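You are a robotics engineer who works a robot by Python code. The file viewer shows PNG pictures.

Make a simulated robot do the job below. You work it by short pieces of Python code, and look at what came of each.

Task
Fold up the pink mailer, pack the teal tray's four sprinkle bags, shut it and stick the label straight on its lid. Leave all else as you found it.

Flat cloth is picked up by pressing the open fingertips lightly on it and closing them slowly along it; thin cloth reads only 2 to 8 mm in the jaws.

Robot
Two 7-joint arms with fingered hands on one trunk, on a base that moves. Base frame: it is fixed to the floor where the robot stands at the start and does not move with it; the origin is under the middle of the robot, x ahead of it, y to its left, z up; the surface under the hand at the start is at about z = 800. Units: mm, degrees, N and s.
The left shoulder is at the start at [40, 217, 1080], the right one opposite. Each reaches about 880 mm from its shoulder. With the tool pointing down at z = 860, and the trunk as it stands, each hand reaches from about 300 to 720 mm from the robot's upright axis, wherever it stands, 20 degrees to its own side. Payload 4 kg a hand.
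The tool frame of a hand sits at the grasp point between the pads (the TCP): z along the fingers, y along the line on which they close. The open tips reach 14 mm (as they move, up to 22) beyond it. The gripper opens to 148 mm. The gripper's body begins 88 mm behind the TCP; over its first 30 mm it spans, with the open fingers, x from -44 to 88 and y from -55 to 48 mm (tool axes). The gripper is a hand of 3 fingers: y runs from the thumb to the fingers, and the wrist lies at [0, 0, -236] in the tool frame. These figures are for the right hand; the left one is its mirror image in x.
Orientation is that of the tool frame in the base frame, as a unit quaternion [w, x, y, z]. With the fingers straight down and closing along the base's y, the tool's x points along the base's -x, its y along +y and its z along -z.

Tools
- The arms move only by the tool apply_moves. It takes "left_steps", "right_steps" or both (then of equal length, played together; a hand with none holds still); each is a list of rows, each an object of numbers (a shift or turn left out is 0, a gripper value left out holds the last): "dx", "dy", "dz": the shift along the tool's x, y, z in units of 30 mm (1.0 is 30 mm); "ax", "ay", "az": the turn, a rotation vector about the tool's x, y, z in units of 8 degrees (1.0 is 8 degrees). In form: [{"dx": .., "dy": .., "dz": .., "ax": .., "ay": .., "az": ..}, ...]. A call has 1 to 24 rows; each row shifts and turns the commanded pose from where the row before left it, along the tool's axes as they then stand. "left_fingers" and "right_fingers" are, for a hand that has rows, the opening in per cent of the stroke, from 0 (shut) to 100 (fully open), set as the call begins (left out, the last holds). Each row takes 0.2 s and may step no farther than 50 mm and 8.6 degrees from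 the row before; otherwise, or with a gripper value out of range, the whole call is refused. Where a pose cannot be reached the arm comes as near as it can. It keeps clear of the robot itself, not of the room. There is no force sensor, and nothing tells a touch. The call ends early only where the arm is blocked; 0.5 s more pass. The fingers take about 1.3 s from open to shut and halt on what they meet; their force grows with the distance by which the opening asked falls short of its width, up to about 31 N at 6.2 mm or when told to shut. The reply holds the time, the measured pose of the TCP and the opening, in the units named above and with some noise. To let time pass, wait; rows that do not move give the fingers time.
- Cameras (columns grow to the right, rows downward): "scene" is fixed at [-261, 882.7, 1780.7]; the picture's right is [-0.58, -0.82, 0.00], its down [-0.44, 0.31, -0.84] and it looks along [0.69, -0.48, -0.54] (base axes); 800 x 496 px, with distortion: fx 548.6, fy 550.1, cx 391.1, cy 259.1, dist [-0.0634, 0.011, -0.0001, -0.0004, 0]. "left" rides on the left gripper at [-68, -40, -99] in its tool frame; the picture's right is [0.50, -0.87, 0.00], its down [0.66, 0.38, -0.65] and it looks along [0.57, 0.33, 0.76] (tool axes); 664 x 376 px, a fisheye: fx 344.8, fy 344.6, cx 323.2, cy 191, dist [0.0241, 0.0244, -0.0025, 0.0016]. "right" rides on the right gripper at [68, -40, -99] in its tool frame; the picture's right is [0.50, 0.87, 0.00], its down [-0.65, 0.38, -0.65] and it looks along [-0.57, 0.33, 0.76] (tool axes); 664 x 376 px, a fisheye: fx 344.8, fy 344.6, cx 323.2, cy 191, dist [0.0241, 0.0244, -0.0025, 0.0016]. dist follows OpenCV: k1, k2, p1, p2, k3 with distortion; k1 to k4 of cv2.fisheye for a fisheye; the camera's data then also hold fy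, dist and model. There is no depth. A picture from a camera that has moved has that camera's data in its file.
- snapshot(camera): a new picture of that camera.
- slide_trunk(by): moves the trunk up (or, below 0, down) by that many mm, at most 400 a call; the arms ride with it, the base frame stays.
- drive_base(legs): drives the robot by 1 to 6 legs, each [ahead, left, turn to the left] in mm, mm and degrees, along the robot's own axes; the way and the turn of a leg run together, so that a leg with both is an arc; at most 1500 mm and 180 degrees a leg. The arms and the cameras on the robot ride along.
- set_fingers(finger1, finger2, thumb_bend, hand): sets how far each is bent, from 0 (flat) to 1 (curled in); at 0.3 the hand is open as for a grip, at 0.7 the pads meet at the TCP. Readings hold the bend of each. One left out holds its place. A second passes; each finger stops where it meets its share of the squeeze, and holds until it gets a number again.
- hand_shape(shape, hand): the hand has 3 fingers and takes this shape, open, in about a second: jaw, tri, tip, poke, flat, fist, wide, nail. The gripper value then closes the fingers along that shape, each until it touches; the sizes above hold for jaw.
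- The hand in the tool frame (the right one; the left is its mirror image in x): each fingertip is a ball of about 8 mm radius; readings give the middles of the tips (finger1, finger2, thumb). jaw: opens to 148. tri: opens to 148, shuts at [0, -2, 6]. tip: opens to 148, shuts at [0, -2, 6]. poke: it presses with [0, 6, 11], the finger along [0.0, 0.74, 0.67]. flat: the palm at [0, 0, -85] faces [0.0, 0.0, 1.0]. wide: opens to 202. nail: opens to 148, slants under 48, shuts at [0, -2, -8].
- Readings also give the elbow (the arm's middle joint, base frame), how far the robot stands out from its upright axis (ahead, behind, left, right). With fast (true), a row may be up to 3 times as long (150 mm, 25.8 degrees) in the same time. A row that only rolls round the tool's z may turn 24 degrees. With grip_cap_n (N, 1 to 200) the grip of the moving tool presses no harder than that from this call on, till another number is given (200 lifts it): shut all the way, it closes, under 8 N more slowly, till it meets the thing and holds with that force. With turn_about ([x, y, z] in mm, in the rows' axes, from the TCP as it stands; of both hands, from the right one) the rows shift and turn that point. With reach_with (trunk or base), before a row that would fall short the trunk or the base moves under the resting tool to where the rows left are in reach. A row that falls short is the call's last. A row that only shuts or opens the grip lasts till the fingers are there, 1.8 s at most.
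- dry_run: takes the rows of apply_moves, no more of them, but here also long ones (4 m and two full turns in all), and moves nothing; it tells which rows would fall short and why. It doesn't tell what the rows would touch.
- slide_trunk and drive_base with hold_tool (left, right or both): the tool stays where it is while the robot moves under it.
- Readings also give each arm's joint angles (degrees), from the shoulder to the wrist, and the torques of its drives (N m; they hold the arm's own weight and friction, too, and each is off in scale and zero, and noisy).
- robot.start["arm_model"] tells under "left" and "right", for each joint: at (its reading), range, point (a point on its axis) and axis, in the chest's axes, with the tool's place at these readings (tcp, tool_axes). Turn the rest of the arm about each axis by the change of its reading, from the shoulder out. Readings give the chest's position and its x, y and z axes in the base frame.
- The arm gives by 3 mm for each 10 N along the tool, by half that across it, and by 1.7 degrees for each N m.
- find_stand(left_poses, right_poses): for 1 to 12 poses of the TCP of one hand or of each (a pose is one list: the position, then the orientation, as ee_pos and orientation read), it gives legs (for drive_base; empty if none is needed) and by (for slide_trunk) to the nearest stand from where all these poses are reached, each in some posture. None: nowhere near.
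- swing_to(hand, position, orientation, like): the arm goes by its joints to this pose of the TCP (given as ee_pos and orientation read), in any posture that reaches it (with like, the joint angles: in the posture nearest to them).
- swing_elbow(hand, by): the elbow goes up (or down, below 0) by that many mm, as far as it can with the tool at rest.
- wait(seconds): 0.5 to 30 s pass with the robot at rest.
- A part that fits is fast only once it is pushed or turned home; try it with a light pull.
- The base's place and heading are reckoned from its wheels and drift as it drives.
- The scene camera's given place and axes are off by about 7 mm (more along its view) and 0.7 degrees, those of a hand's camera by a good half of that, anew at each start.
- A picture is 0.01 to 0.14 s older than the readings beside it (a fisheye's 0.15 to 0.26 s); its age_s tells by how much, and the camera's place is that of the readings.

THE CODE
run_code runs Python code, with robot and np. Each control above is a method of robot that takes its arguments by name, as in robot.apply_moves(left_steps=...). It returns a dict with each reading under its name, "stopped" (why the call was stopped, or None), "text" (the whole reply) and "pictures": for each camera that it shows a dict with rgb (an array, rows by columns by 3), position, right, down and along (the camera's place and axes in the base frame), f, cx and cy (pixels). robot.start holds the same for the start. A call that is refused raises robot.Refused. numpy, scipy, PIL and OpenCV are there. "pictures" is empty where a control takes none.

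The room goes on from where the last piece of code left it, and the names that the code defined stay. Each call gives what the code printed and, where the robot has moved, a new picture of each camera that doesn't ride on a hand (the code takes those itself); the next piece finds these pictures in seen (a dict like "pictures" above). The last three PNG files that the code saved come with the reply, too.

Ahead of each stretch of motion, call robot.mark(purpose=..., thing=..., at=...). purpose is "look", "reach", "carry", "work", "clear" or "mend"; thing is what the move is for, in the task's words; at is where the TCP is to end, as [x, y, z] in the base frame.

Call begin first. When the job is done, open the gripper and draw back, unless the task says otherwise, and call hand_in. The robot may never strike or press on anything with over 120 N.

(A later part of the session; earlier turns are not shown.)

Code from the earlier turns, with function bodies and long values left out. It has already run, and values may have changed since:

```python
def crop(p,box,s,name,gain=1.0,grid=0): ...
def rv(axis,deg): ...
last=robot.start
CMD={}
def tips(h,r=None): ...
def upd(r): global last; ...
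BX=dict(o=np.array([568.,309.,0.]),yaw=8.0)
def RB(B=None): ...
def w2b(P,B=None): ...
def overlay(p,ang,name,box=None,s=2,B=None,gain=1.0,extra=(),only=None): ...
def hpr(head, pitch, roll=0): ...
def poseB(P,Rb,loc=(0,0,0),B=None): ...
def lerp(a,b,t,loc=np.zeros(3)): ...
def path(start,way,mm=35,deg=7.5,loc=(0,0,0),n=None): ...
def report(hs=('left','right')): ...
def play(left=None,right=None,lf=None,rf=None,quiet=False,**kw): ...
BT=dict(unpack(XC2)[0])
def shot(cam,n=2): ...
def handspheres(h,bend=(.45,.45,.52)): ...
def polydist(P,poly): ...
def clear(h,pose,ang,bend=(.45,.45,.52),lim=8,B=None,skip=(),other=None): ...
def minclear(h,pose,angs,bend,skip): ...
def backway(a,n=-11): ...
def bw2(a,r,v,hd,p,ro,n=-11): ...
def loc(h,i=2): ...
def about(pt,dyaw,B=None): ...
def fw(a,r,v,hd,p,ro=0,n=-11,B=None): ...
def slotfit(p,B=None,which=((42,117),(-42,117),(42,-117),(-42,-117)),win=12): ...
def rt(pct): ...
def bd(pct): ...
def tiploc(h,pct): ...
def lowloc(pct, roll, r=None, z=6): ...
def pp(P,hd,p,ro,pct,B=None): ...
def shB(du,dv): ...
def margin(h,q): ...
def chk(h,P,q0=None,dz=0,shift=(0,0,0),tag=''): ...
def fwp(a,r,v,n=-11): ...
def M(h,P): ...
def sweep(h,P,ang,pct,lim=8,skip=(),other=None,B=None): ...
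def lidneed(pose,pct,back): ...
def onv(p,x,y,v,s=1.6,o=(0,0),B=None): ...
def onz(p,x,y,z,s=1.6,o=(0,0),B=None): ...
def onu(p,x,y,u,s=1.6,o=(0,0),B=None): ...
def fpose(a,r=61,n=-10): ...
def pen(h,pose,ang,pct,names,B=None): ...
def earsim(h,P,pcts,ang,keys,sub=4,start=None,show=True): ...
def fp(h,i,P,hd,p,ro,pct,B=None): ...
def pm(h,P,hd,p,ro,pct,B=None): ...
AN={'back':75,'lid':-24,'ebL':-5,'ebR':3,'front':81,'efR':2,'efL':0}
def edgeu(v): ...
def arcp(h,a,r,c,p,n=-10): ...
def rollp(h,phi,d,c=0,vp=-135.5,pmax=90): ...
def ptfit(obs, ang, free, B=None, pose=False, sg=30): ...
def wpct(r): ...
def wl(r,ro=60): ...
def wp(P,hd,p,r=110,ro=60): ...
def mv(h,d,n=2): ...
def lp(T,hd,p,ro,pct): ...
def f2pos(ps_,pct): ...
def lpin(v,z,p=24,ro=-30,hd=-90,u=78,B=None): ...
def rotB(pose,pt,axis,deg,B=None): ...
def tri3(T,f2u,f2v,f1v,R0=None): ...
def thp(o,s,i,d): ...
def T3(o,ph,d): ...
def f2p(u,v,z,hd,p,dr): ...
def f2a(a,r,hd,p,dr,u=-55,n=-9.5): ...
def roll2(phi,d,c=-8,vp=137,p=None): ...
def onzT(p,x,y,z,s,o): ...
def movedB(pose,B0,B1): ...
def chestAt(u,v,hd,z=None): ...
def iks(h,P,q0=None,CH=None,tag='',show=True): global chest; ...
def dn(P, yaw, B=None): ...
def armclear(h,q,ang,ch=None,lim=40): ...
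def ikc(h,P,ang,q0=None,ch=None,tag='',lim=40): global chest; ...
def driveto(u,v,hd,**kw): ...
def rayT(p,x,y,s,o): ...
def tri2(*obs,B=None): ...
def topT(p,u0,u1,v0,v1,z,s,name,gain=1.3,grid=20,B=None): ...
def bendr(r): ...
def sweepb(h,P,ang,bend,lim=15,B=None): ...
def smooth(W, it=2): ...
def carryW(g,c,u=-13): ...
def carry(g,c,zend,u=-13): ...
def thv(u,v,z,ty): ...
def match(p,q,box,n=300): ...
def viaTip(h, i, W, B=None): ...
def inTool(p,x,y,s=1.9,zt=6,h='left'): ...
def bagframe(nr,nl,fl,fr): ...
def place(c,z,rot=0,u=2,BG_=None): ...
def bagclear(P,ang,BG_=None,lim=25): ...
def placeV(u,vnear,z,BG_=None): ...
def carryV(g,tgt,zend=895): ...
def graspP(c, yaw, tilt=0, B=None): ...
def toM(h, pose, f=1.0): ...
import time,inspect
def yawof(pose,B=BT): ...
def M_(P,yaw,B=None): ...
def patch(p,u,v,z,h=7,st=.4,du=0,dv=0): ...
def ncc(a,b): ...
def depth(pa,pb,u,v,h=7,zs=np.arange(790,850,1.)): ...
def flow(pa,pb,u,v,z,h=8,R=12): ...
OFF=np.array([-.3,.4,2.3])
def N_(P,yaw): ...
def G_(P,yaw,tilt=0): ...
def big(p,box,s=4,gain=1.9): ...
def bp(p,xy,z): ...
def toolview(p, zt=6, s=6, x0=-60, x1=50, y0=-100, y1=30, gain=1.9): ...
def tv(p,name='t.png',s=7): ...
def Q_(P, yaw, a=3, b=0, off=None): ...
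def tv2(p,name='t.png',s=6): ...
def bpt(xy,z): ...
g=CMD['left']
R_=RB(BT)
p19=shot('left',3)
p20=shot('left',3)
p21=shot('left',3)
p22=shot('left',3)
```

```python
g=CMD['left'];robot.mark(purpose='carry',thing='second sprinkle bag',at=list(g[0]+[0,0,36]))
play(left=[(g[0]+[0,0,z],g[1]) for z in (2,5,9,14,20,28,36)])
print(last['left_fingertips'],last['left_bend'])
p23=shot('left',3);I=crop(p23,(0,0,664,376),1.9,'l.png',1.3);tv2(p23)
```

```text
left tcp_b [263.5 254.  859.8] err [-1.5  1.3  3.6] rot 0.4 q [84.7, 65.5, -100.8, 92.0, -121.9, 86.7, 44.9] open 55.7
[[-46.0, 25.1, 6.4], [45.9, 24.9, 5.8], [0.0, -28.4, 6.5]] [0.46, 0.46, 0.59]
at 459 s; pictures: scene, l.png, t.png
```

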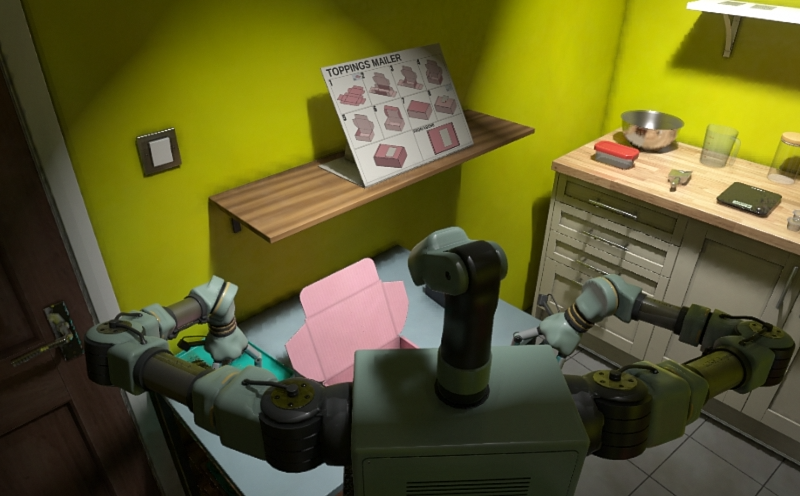

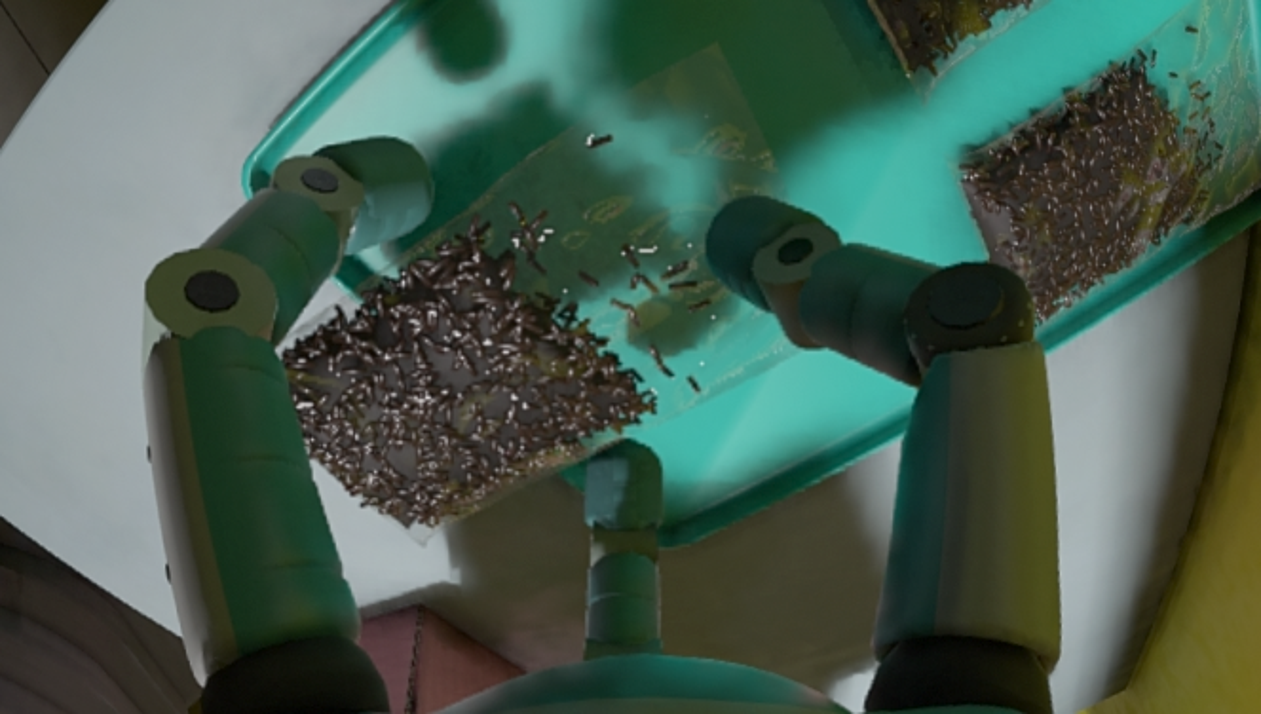

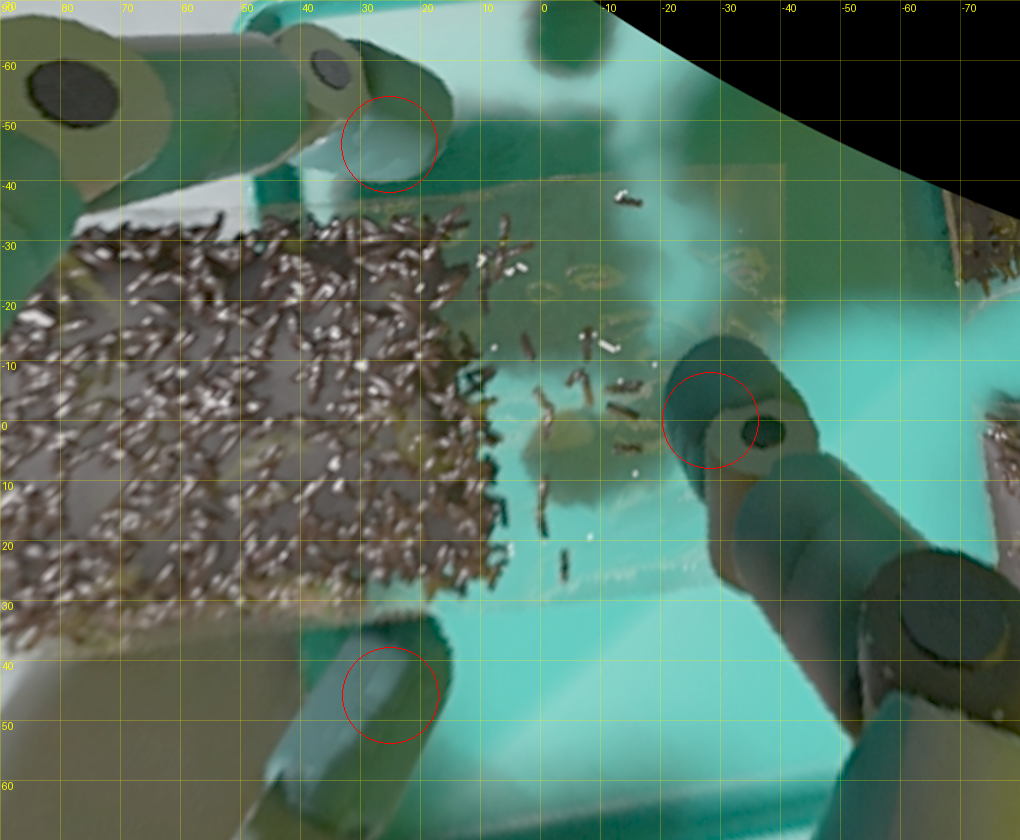

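```python
def QB(P,yaw,a=3,b=0): return poseB(np.array(P,float)-OFF,hpr(yaw,90,180)@rv([1,0,0],a)@rv([0,1,0],b),(0,26,5.7),BX)
bend=(.46,.46,.59)
def cl_(P,bend,lim=15): return {k:v for k,v in sweepb('left',P,AN,bend,lim=lim).items() if 'floor' not in k and 'table' not in k}
for b in (-5,0,5):
    tg=QB([0,35,824],-90,8,b);print(b,w2b(tg[0]).round(),cl_([tg],bend),cl_([tg],(.43,.43,.59),6))
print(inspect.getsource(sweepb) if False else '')
```

```text
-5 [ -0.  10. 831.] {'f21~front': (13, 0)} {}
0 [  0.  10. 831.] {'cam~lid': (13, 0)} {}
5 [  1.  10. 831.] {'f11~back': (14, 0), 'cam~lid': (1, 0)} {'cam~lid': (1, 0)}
at 459 s; pictures: none, as the robot has not moved
```

```python
BG=(np.array([0,22.5,6.]),np.array([0,-1,0.]))
def D_(P,yaw,a=8,B=None): return poseB(P,hpr(yaw,90,180)@rv([1,0,0],a),(0,0,0),B or BT)
g=CMD['left'];tg=QB([0,35,817],-90,11,-2);up=(tg[0]+[0,0,95],tg[1]);pre=(tg[0]+[0,0,50],tg[1])
def plan(W,mm=28,deg=6.5):
    P=path(W[0],smooth(W)[1:],mm=mm,deg=deg);ikc('left',P,AN);print(cl_(P,bend,25),bagclear(P,AN));return P
W=[g,D_([192,315,885],0,6),D_([120,360,903],0),D_([5,360,910],0),D_([-35,295,914],-5),D_([-74,228,916],-22),D_([-84,150,920],-58),(up[0]+RB()@np.array([-4,12,3]),lerp(D_([0,0,0],-84),up,.5)[1]),(tg[0]+[0,0,75],tg[1]),pre]
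P=plan(W)
```

```text
left 26 worst 28.9 marg 1 q4 96..143 [  90.   32. -108.  117. -129.   79.   18.] elb [ 129.  284. 1188.] {}
{'f21~front': (23, 25), 'f22~front': (20, 25), 'f12~back': (25, 25), 'f12~lid': (25, 25)} {'sL': (20, 24), 'iL': (20, 24)}
at 459 s; pictures: none, as the robot has not moved
```

```python
W=[g,D_([192,315,887],0,3),D_([120,358,908],0,0),D_([10,358,914],0,0),D_([-27,295,918],-5,0),D_([-62,228,920],-24,0),D_([-72,150,922],-60,4),(up[0]+RB()@np.array([-2,12,6]),lerp(D_([0,0,0],-84),up,.5)[1]),(tg[0]+[0,0,78],tg[1]),pre]
P=plan(W)
```

```text
left 25 worst 0.0 marg 5 q4 94..139 [  90.   32. -108.  117. -130.   79.   18.] elb [ 129.  284. 1187.] {}
{'f21~front': (23, 24), 'f22~front': (20, 24), 'f12~back': (25, 24), 'f12~lid': (25, 24)} {'sL': (21, 23), 'iL': (21, 24)}
at 459 s; pictures: none, as the robot has not moved
```

```python
robot.mark(purpose='carry',thing='second sprinkle bag',at=list(tg[0]))
P=[lerp(g,P[0],.4)]+P
play(left=P[:24]+[]) if len(P)<=24 else play(left=path(g,smooth(W)[1:],n=24))
print(last['left_fingertips'],last['left_elbow'])
p24=shot('left',2);overlay(p24,AN,'o.png',(0,0,664,376),1.9)
ps=shot('scene',4);topT(ps,90,440,150,460,808,2.5,'t.png')
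```

```text
left tcp_b [ -1.   10.9 875.9] err [-1.1  0.7  0.6] rot 0.3 q [89.4, 32.9, -105.6, 118.7, -131.0, 81.7, 18.2] open 55.7
[[-46.0, 25.1, 6.4], [45.9, 24.9, 5.8], [0.0, -28.4, 6.5]] [586.5, 660.4, 1179.7]
at 465 s; pictures: scene, o.png, t.png
```

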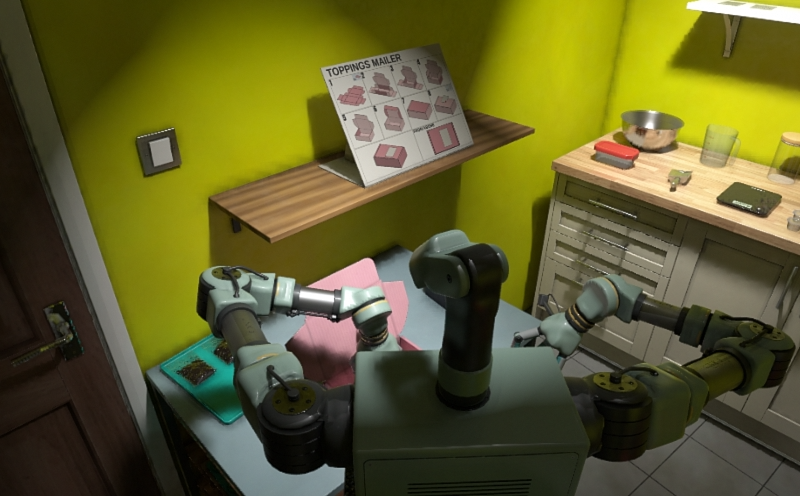

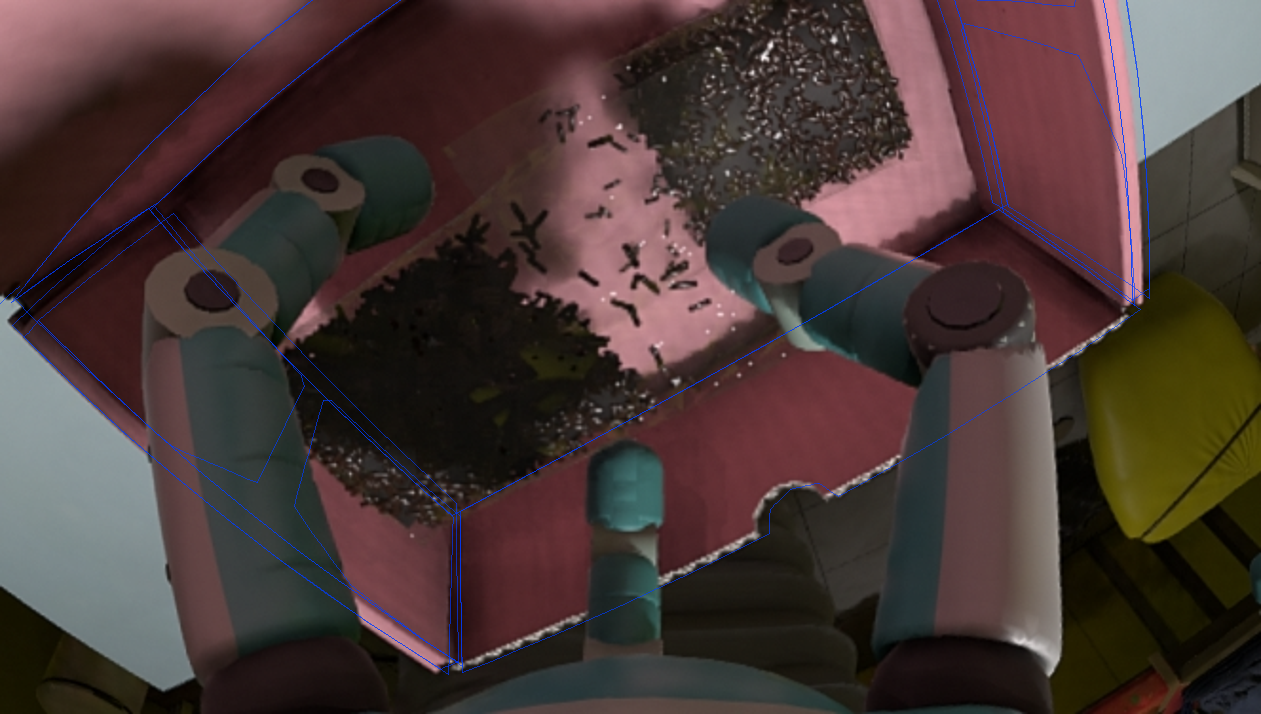

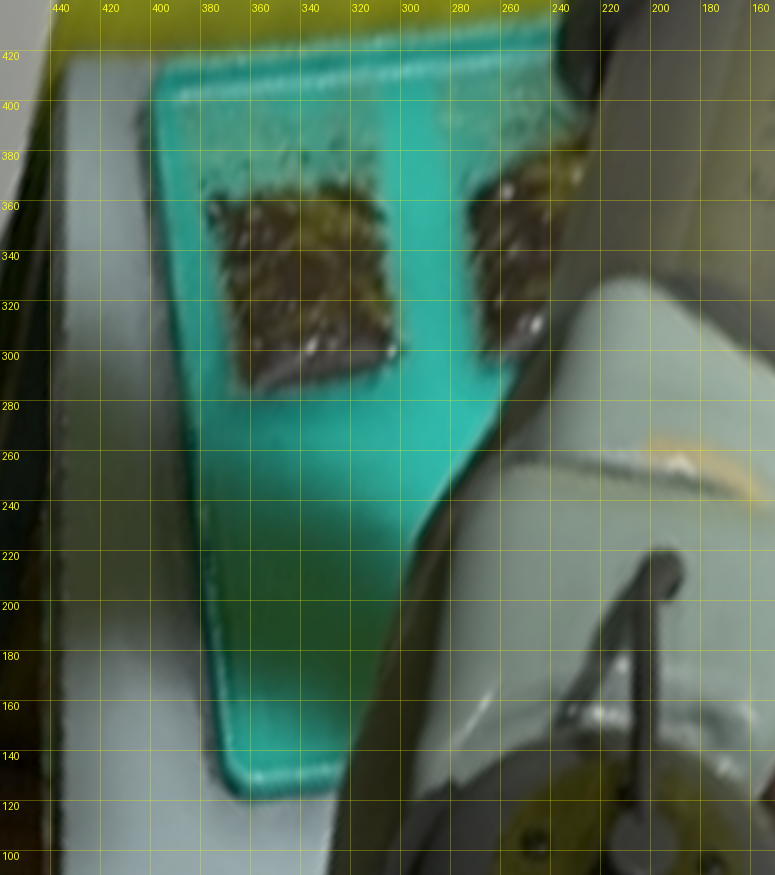

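```python
tg=QB([0.5,33,818],-90,11,-1.5)
play(left=path(CMD['left'],[(tg[0]+[0,0,10],tg[1])],mm=14)+[(tg[0]+[0,0,4],tg[1]),tg]);print(w2b(tips('left')).round(1))
robot.mark(purpose='clear',thing='second sprinkle bag',at=list(tg[0]+[0,0,95]))
upd(robot.set_fingers(finger1=0.42,finger2=0.42,hand='left'));print(last['left_fingertips'],last['left_bend'])
p25=shot('left',2);crop(p25,(0,0,664,376),1.9,'l.png',1.4)
```

```text
left tcp_b [  0.1   8.7 830.3] err [-0.6  0.5  4. ] rot 0.3 q [84.0, 31.8, -107.3, 114.8, -134.6, 78.4, 18.4] open 55.7
[[ 46.2  32.4 820.5]
 [-45.7  31.8 818.8]
 [  0.3 -20.4 829.2]]
[[-52.1, 30.7, 6.4], [53.1, 30.1, 6.0], [0.0, -28.4, 6.5]] [0.42, 0.42, 0.59]
at 467 s; pictures: scene, l.png
```

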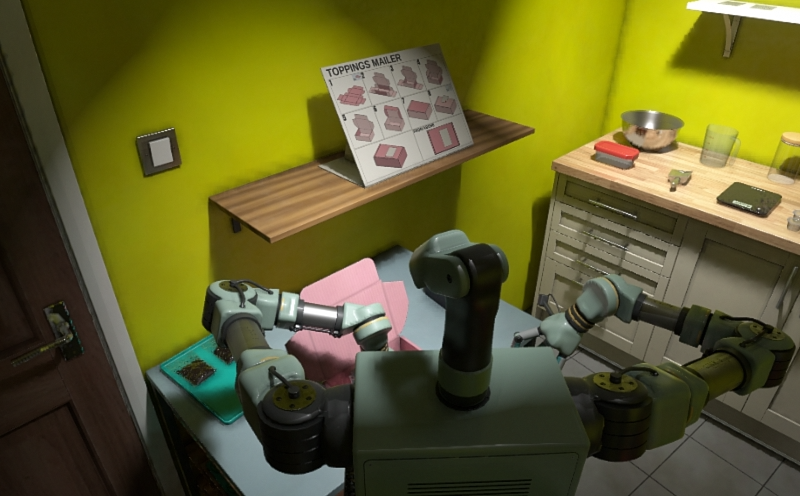

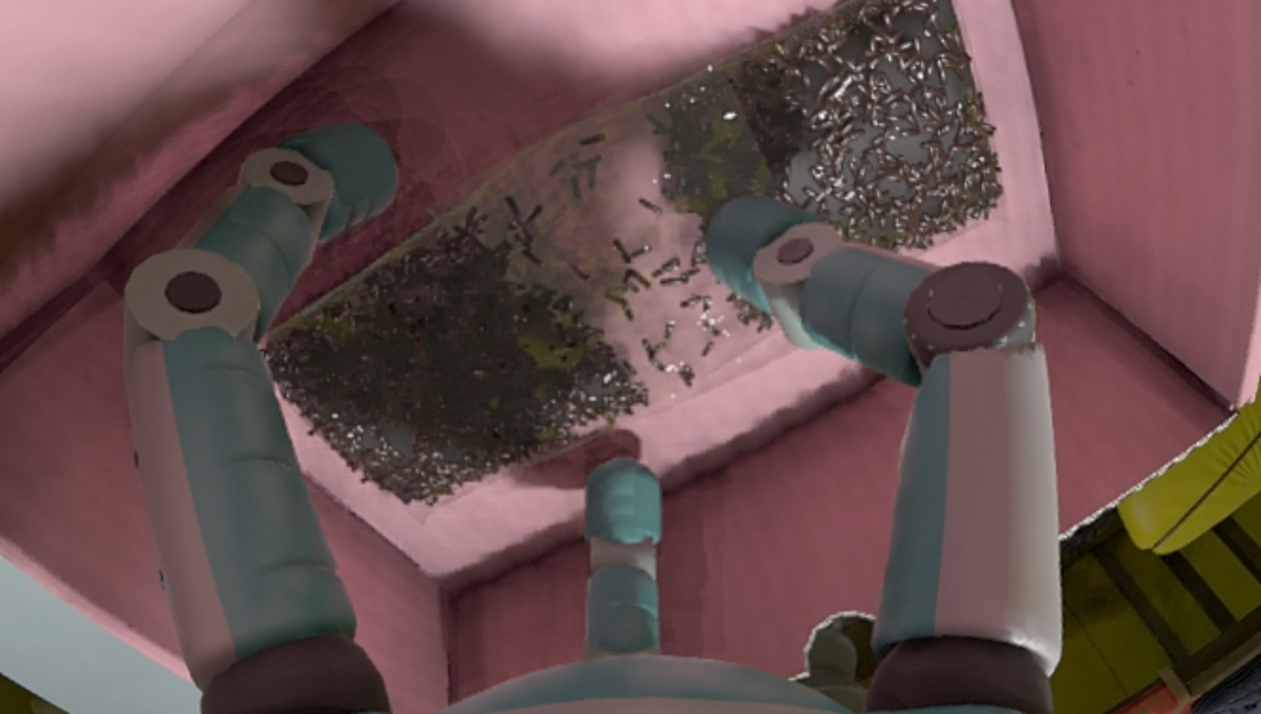

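```python
def Q2(P,yaw,a=10,b=0,y=22): return poseB(np.array(P,float)-OFF,hpr(yaw,90,180)@rv([1,0,0],a)@rv([0,1,0],b),(0,y,5.7),BT)
g=CMD['left'];bend=(.42,.42,.59);hov=Q2([330,338,848],5.5,12)
W=[g,(g[0]+[0,0,70],g[1]),(g[0]+[0,0,92]+RB()@np.array([-2,20,0]),lerp(D_([0,0,0],-82),g,.5)[1]),D_([-72,150,916],-58,3),D_([-62,228,914],-22,0),D_([-27,295,910],-3,0),D_([12,358,905],0,0),D_([130,362,895],2,4),D_([300,345,875],5,11),hov]
P=path(W[0],smooth(W)[1:],mm=38,deg=7.8);ikc('left',P,AN);print(cl_(P,bend,20))
```

```text
left 24 worst 0.0 marg 5 q4 52..139 [  82.   55.  -98.   52. -115.   79.   25.] elb [ 134.  430. 1155.] {}
{'f21~front': (16, 0), 'f22~front': (16, 0), 'f11~back': (19, 0), 'f12~back': (17, 0), 'f11~lid': (19, 0), 'f12~lid': (17, 0)}
at 467 s; pictures: none, as the robot has not moved
```

```python
play(left=P[:3],quiet=True)
robot.mark(purpose='reach',thing='third sprinkle bag',at=list(hov[0]))
play(left=P[3:],lf=56);print(last['left_fingertips'],last['left_elbow'])
p26=shot('left',3);crop(p26,(0,0,664,376),1.9,'l.png',1.4);topT(p26,250,440,180,420,811,4.2,'t.png',gain=1.6);print(w2b(p26['position'],BT))
```

```text
left tcp_b [411.7 291.5 859.7] err [-0.9  0.5  3.9] rot 0.2 q [81.7, 56.5, -96.0, 55.1, -118.8, 81.1, 25.2] open 83.3
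[[-42.9, 24.8, 5.8], [42.9, 25.1, 5.8], [-0.1, -49.0, 6.0]] [566.6, 808.9, 1153.1]
[361.1 413.3 970.4]
at 474 s; pictures: scene, l.png, t.png
```

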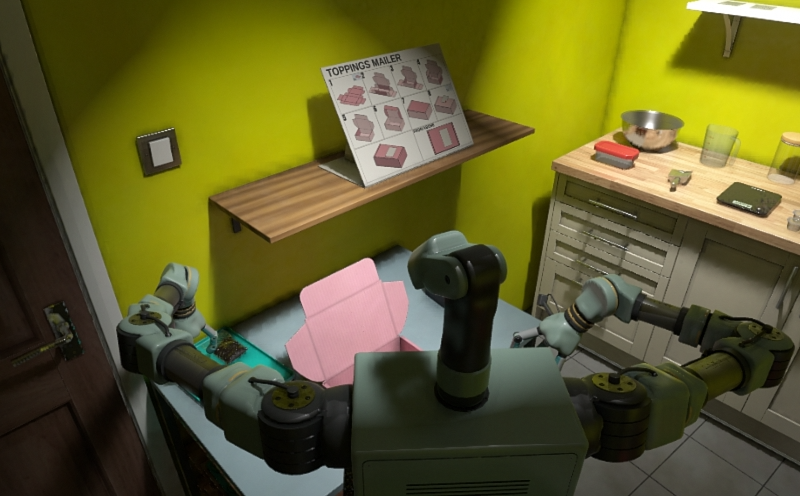

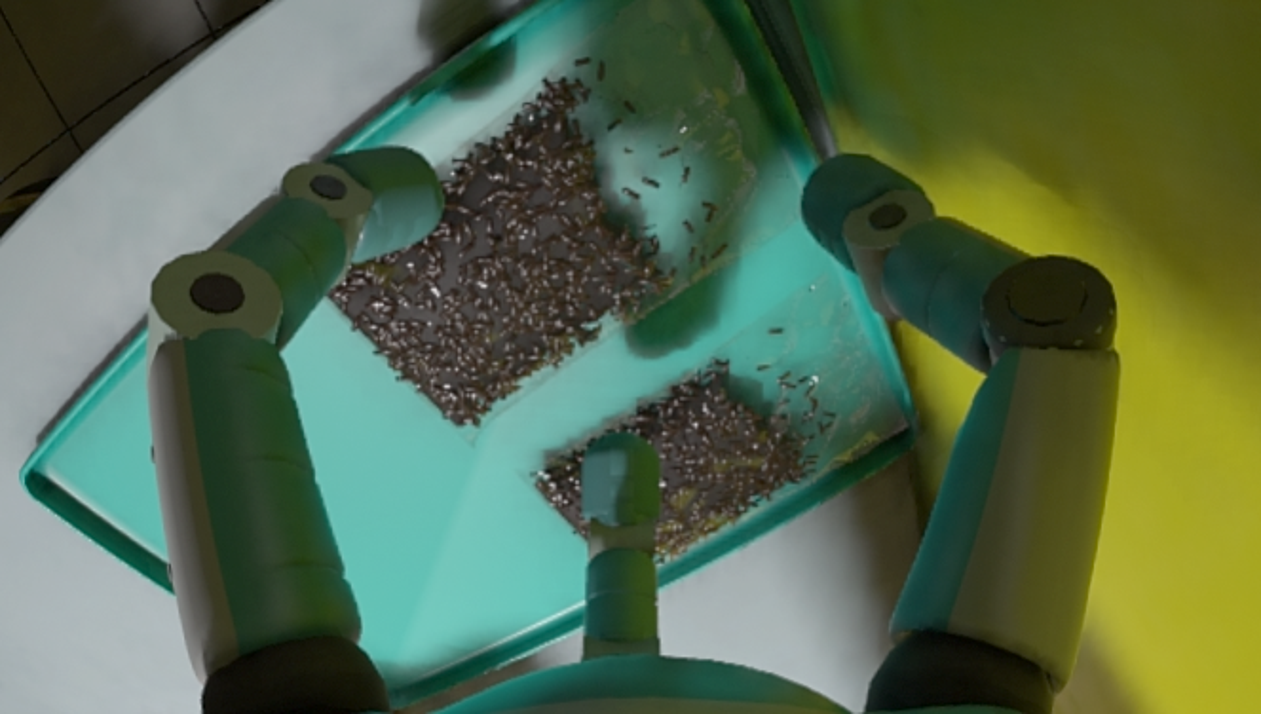

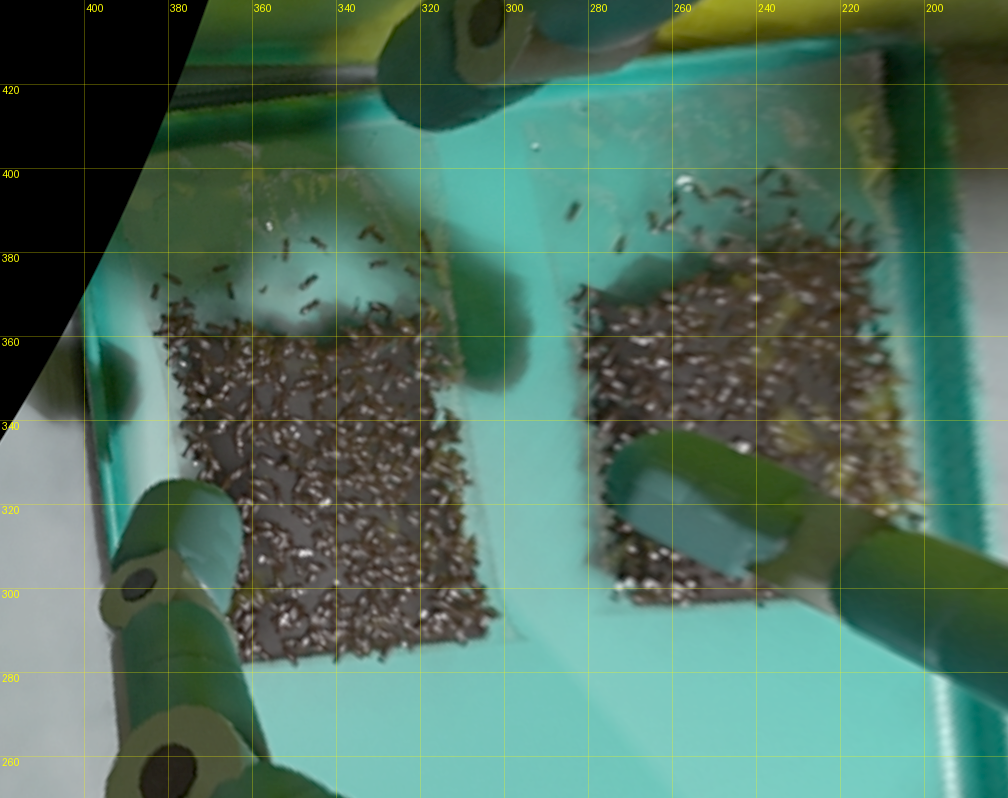

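```python
upd(robot.set_fingers(finger1=0.47,finger2=0.47,thumb_bend=0.61,hand='left'))
OFF=np.array([-.6,.5,3.3])
play(left=path(CMD['left'],[Q2([333,342,828],6.5,10)],mm=9));print(last['left_fingertips']);print(w2b(tips('left'),BT).round(1))
def tv3(p,zt,name='t.png',s=6):
    I,D,f=toolview(p,zt,s,-70,70,-80,90)
    for x,y,z in last['left_fingertips']:
        a,b=f(x,y);D.ellipse([a-8*s,b-8*s,a+8*s,b+8*s],outline=(255,0,0))
    I.save(name)
p27=shot('left',3);crop(p27,(0,0,664,376),1.9,'l.png',1.4);topT(p27,250,440,260,420,811,5,'t.png',gain=1.6);print(w2b(p27['position'],BT))
```

```text
left tcp_b [415.3 296.  835.4] err [-0.9  0.6  1.3] rot 0.1 q [78.7, 53.9, -94.9, 47.9, -115.5, 80.0, 21.6] open 50.6
[[-42.9, 24.8, 5.8], [42.9, 25.1, 5.8], [0.2, -25.2, 6.1]]
[[325.1 384.4 825.4]
 [334.6 299.1 825.4]
 [379.  347.2 833.8]]
[366.7 418.3 947.6]
at 477 s; pictures: scene, l.png, t.png
```

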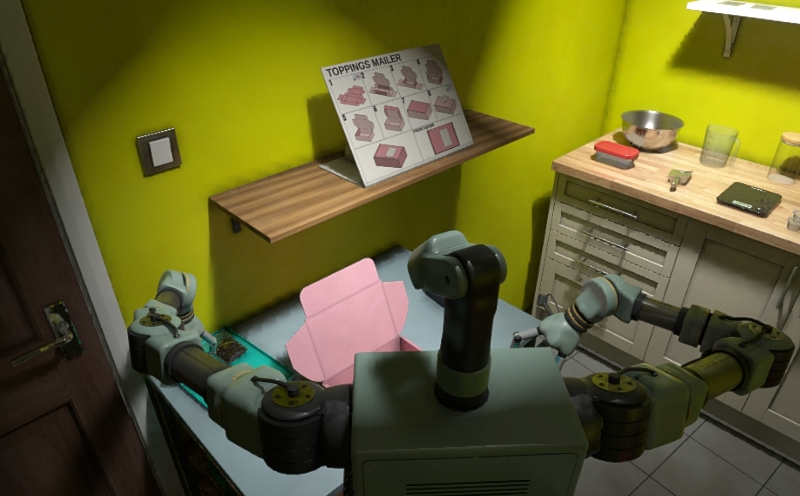

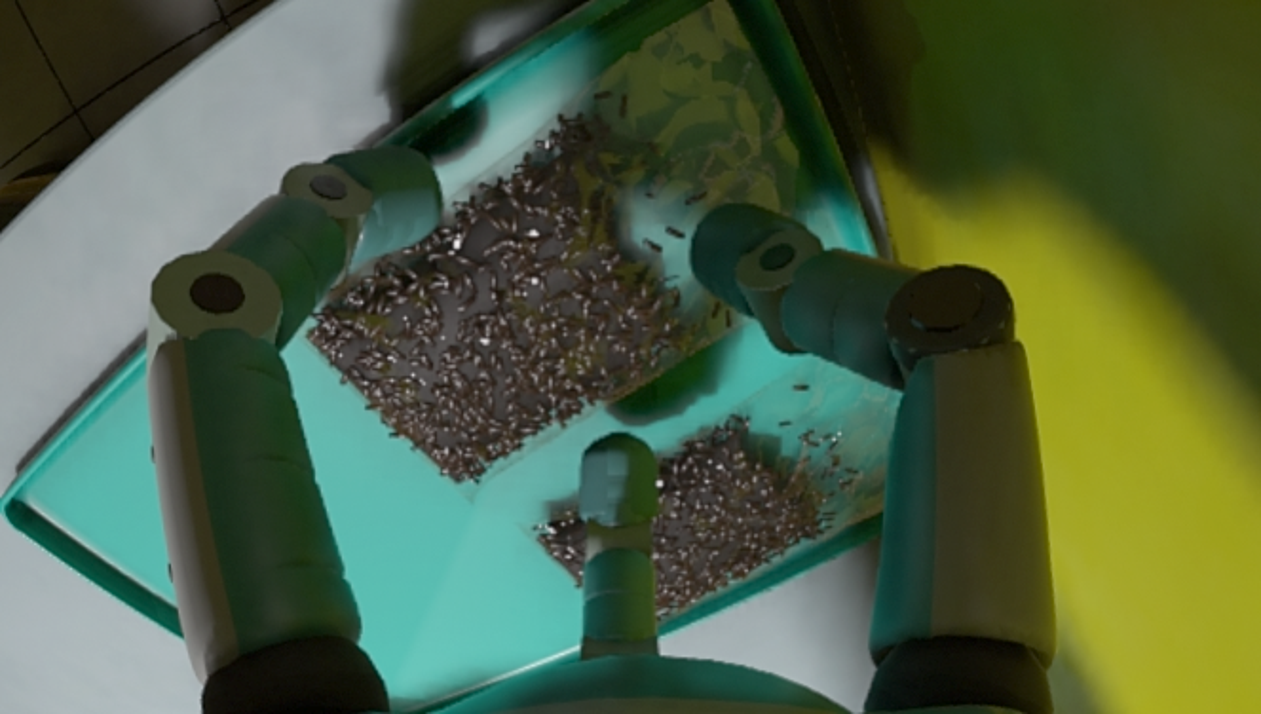

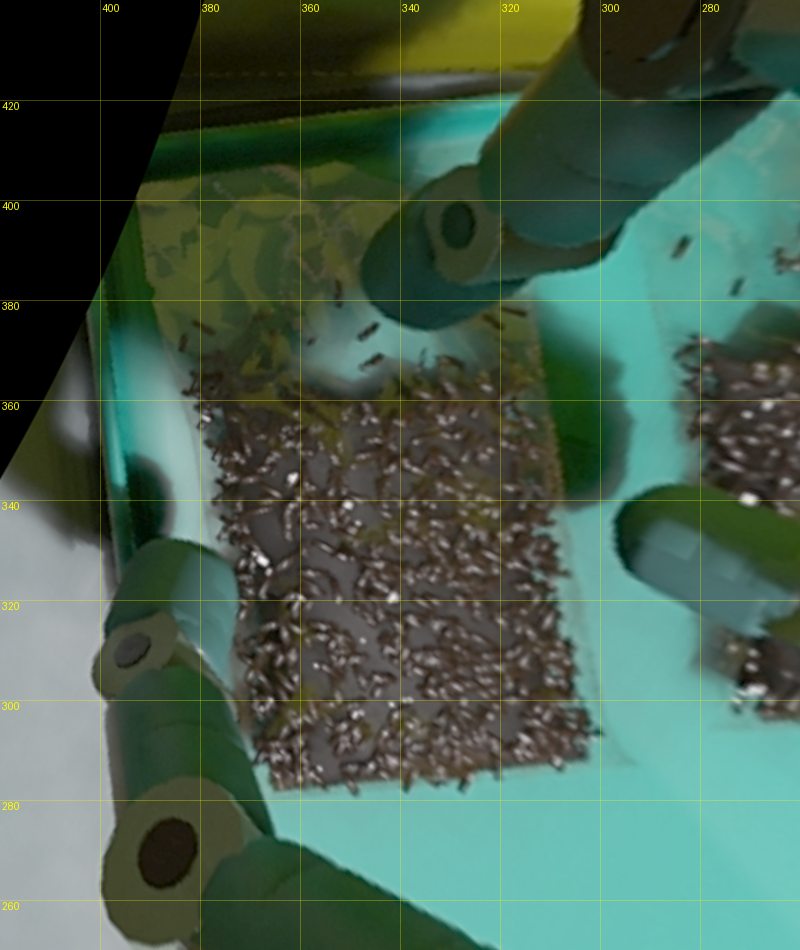

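```python
OFF=np.array([-.8,.5,1.3])
play(left=[Q2([334.5,342.8,821.5],7.5,10),Q2([334.8,342.8,818.5],7.5,10)]);print(w2b(tips('left'),BT).round(1))
p28=shot('left',3);crop(p28,(0,0,664,376),1.9,'l0.png',1.4)
upd(robot.set_fingers(finger1=0.56,finger2=0.56,hand='left'));print(last['left_fingertips'],last['left_bend'])
upd(robot.wait(seconds=0.8));print(last['left_fingertips'],last['left_bend']);report(('left',))
p29=shot('left',3);crop(p29,(0,0,664,376),1.9,'l.png',1.4);tv3(p29,14)
```

```text
left tcp_b [418.7 296.7 829.5] err [0.5 0.1 2.9] rot 0.1 q [77.7, 52.9, -94.5, 45.6, -114.9, 79.3, 21.6] open 50.6
[[327.8 384.6 819.4]
 [338.7 299.5 819.4]
 [382.3 348.3 827.9]]
[[-38.3, 20.7, 6.2], [39.8, 20.9, 7.1], [0.2, -25.2, 6.1]] [0.5, 0.5, 0.61]
[[-38.3, 20.7, 6.2], [39.8, 20.9, 7.1], [0.2, -25.2, 6.1]] [0.5, 0.5, 0.61]
left tcp_b [417.5 296.6 829.2] err [-0.6  0.1  2.6] rot 0.1 q [77.8, 53.1, -94.6, 46.0, -115.0, 79.4, 21.8] open 45.0
at 480 s; pictures: scene, l0.png, l.png, t.png
```

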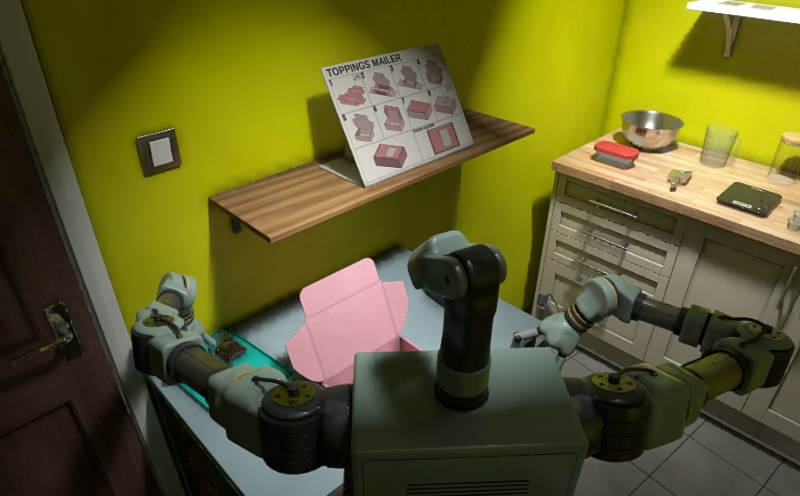

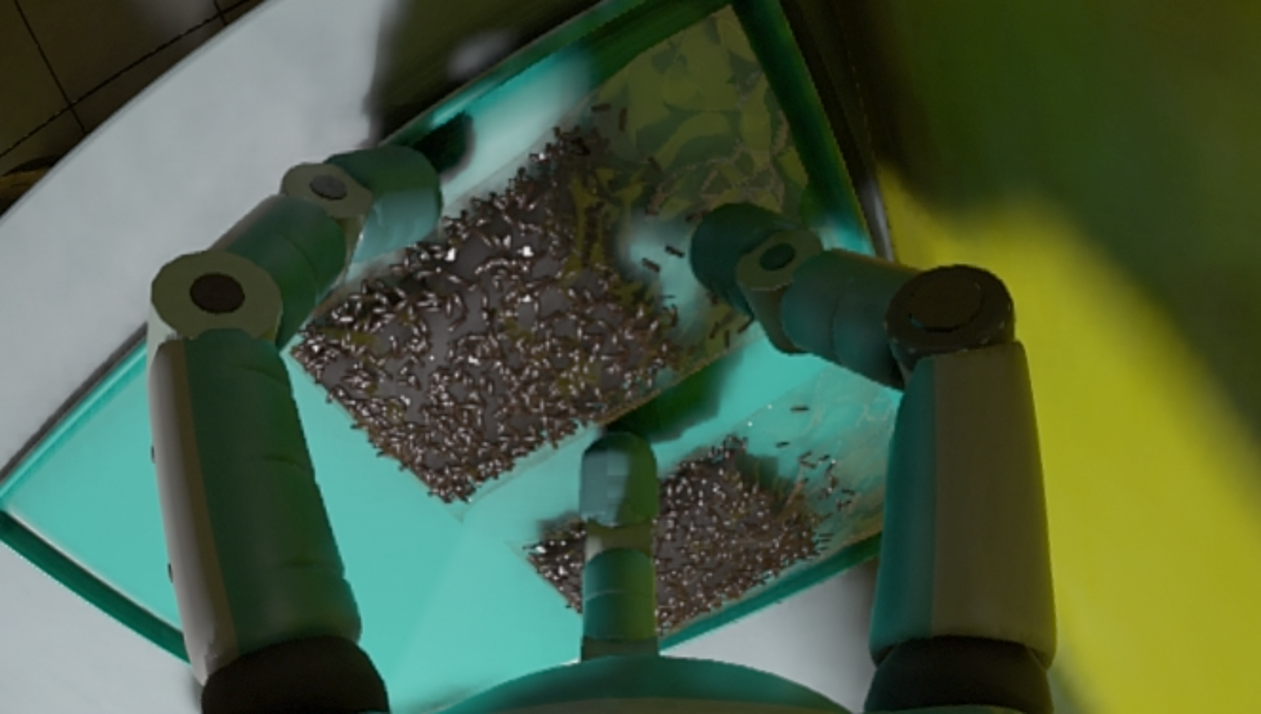

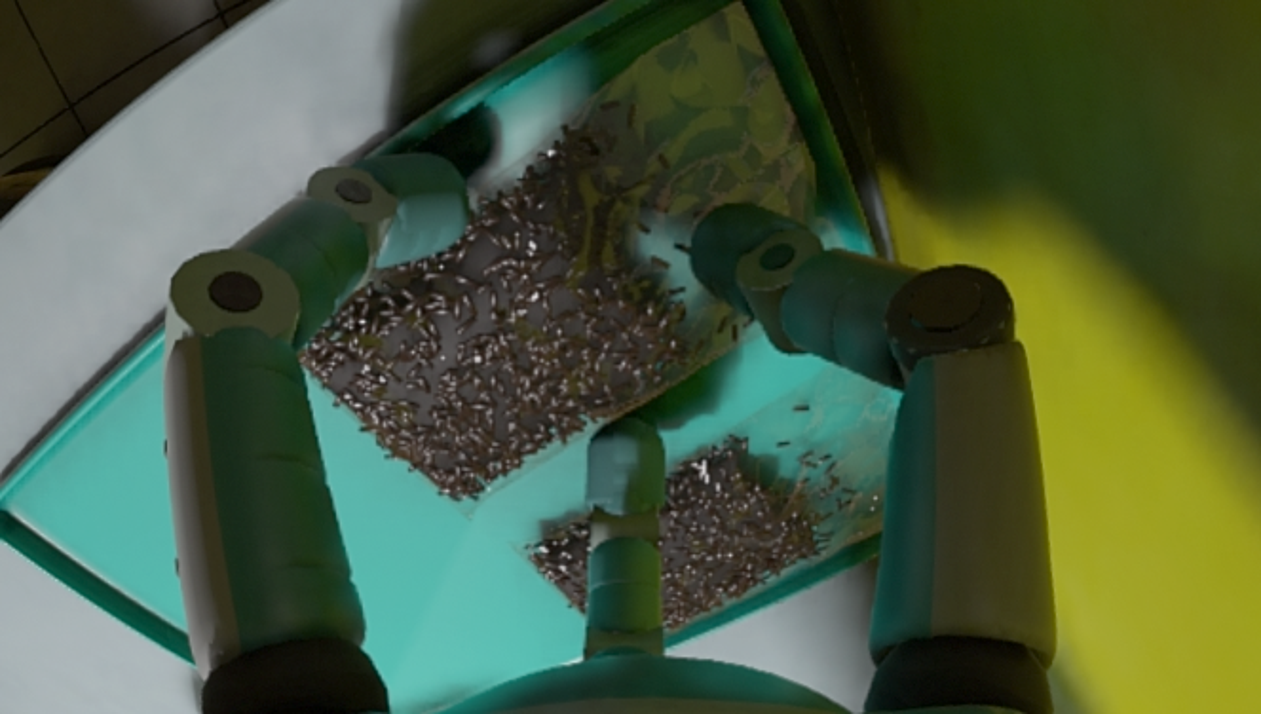

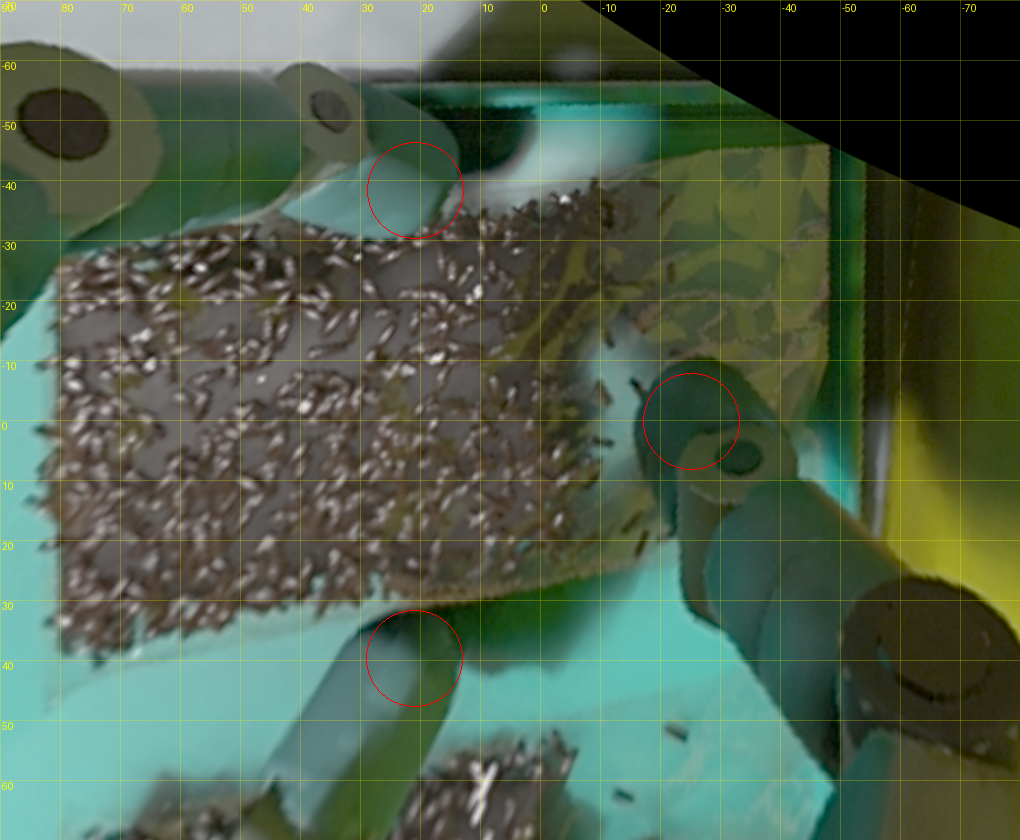

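```python
g=CMD['left'];robot.mark(purpose='carry',thing='third sprinkle bag',at=list(g[0]+[0,0,36]))
play(left=[(g[0]+RB(BT)@np.array([-z*z/90,-z*z/500,z]),g[1]) for z in (2,5,9,14,20,28,36)])
print(last['left_fingertips'],last['left_bend'])
p30=shot('left',3);crop(p30,(0,0,664,376),1.9,'l.png',1.4);tv3(p30,14)
```

```text
left tcp_b [402.  295.6 864.1] err [-1.8  1.7  1.5] rot 0.1 q [82.5, 57.6, -96.2, 56.7, -118.6, 83.8, 26.3] open 45.1
[[-38.3, 20.7, 6.2], [38.6, 22.1, 7.0], [0.2, -25.2, 6.1]] [0.5, 0.5, 0.61]
at 482 s; pictures: scene, l.png, t.png
```

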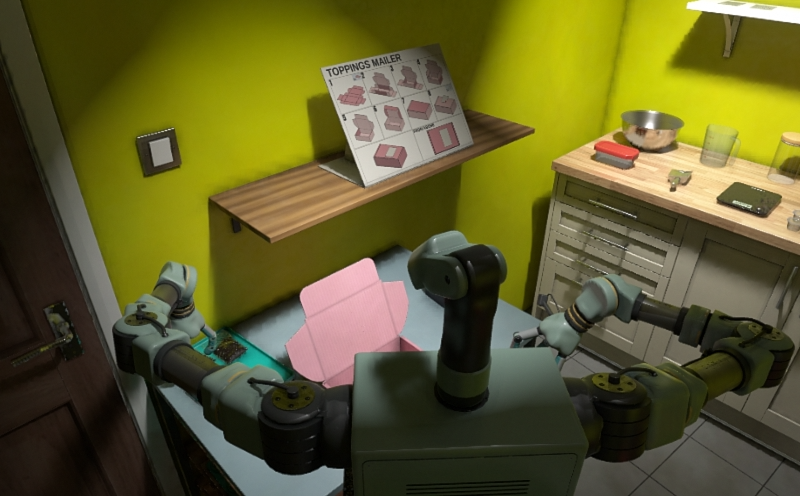

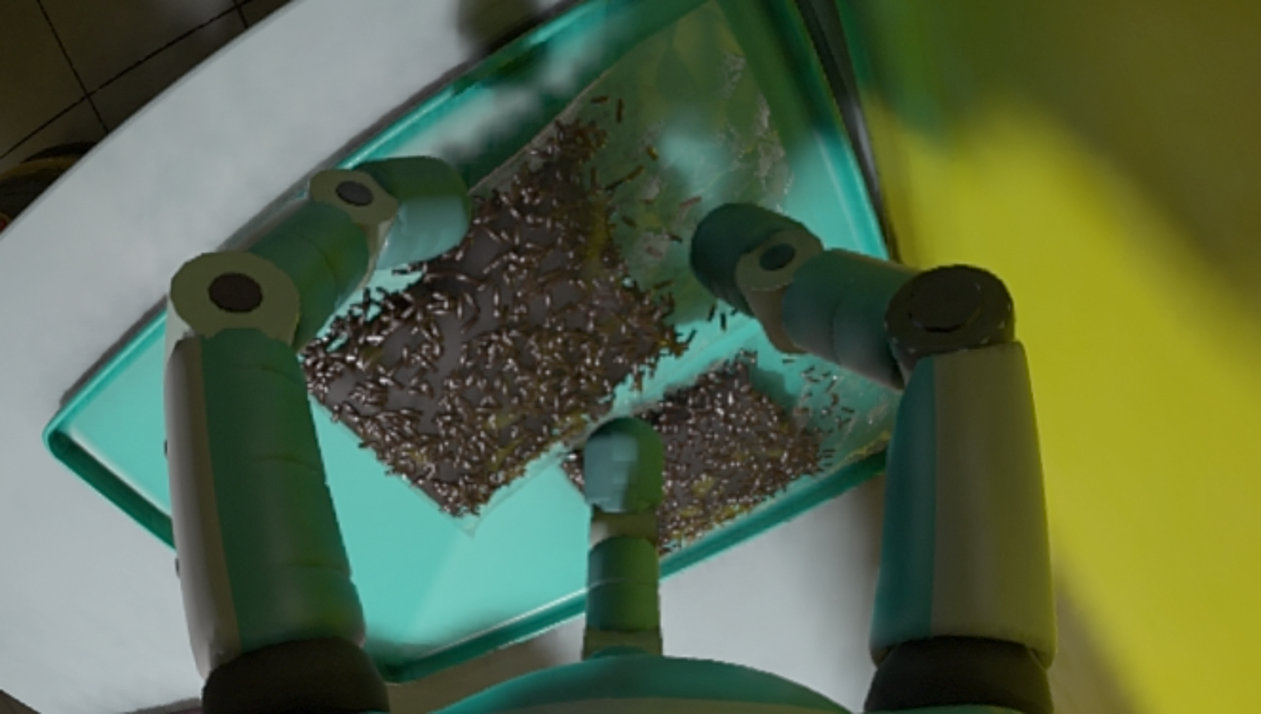

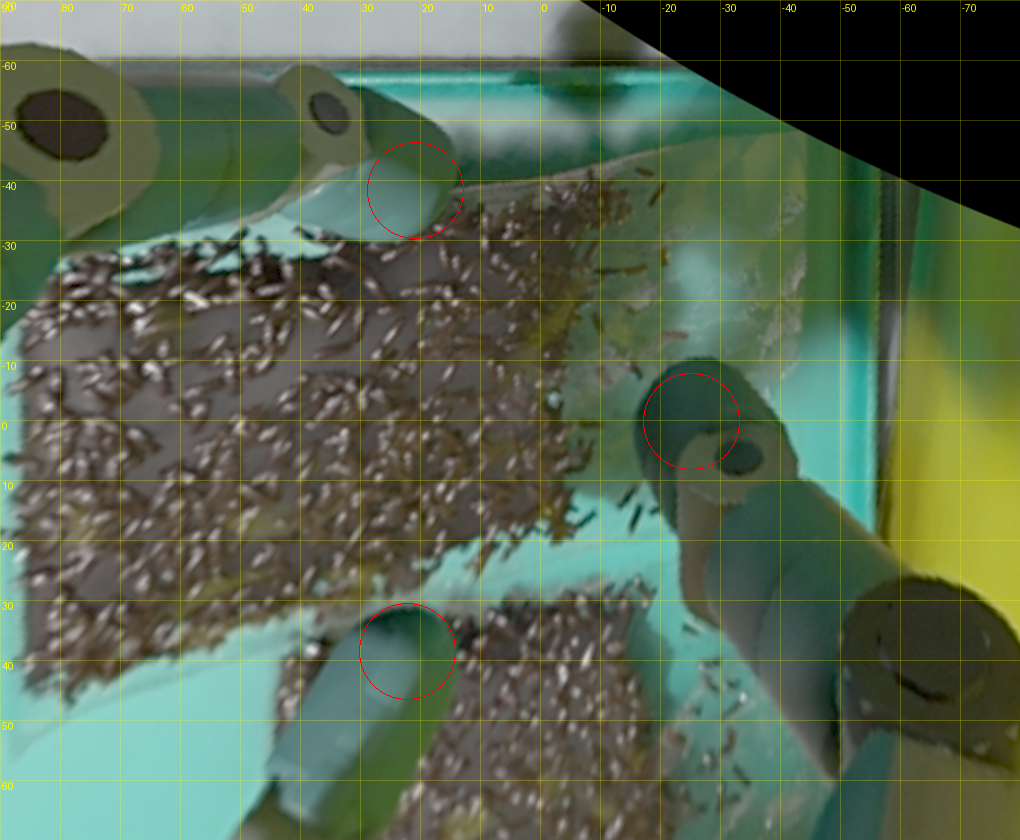

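```python
def QB2(P,yaw,a=10,b=0,y=21): return poseB(np.array(P,float)-np.array([-.6,.5,3]),hpr(yaw,90,180)@rv([1,0,0],a)@rv([0,1,0],b),(0,y,6.3),BX)
bend=(.5,.5,.61);BG=(np.array([0,10,22.]),np.array([0,-1,0.]))
g=CMD['left'];tg=QB2([-11,-35,845],0,12)
W=[g,D_([300,352,895],5,8),D_([140,366,920],2,3),D_([14,360,928],0,0),D_([-24,295,932],0,0),D_([-58,228,934],0,0),D_([-62,130,936],0,4),(tg[0]+[0,0,82]+RB()@np.array([0,15,0]),lerp(D_([0,0,0],0,4),tg,.7)[1]),(tg[0]+[0,0,62],tg[1]),(tg[0]+[0,0,30],tg[1])]
P=plan(W,26);print(cl_([tg],bend,25))
```

```text
left 29 worst 0.0 marg 5 q4 62..139 [  96.   16. -112.  103. -126.   91.  103.] elb [  92.  189. 1214.] {}
{} {'lid': (16, 28), 'front': (21, 28), 'back': (16, 28)}
{'f21~efR': (23, 0), 'f21~sR': (19, 0), 'f21~iR': (19, 0), 'f22~iR': (23, 0)}
at 482 s; pictures: none, as the robot has not moved
```

```python
robot.mark(purpose='carry',thing='third sprinkle bag',at=list(tg[0]))
P=[lerp(g,P[0],.35)]+P
play(left=P[:6],quiet=True) if False else None
play(left=P)
print(last['left_fingertips'],last['left_elbow'])
p31=shot('left',2);overlay(p31,AN,'o.png',(0,0,664,376),1.9)
ps=shot('scene',4);topT(ps,90,440,150,460,808,2.5,'t.png')
```

```text
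left tcp_b [  8.  -34.1 883.2] err [-0.8  1.4  0.7] rot 0.3 q [87.9, 18.6, -101.5, 104.0, -137.1, 104.1, 96.5] open 44.7
[[-37.9, 21.3, 5.9], [38.3, 21.0, 7.1], [0.2, -25.2, 6.1]] [562.9, 569.5, 1175.0]
at 490 s; pictures: scene, o.png, t.png
```

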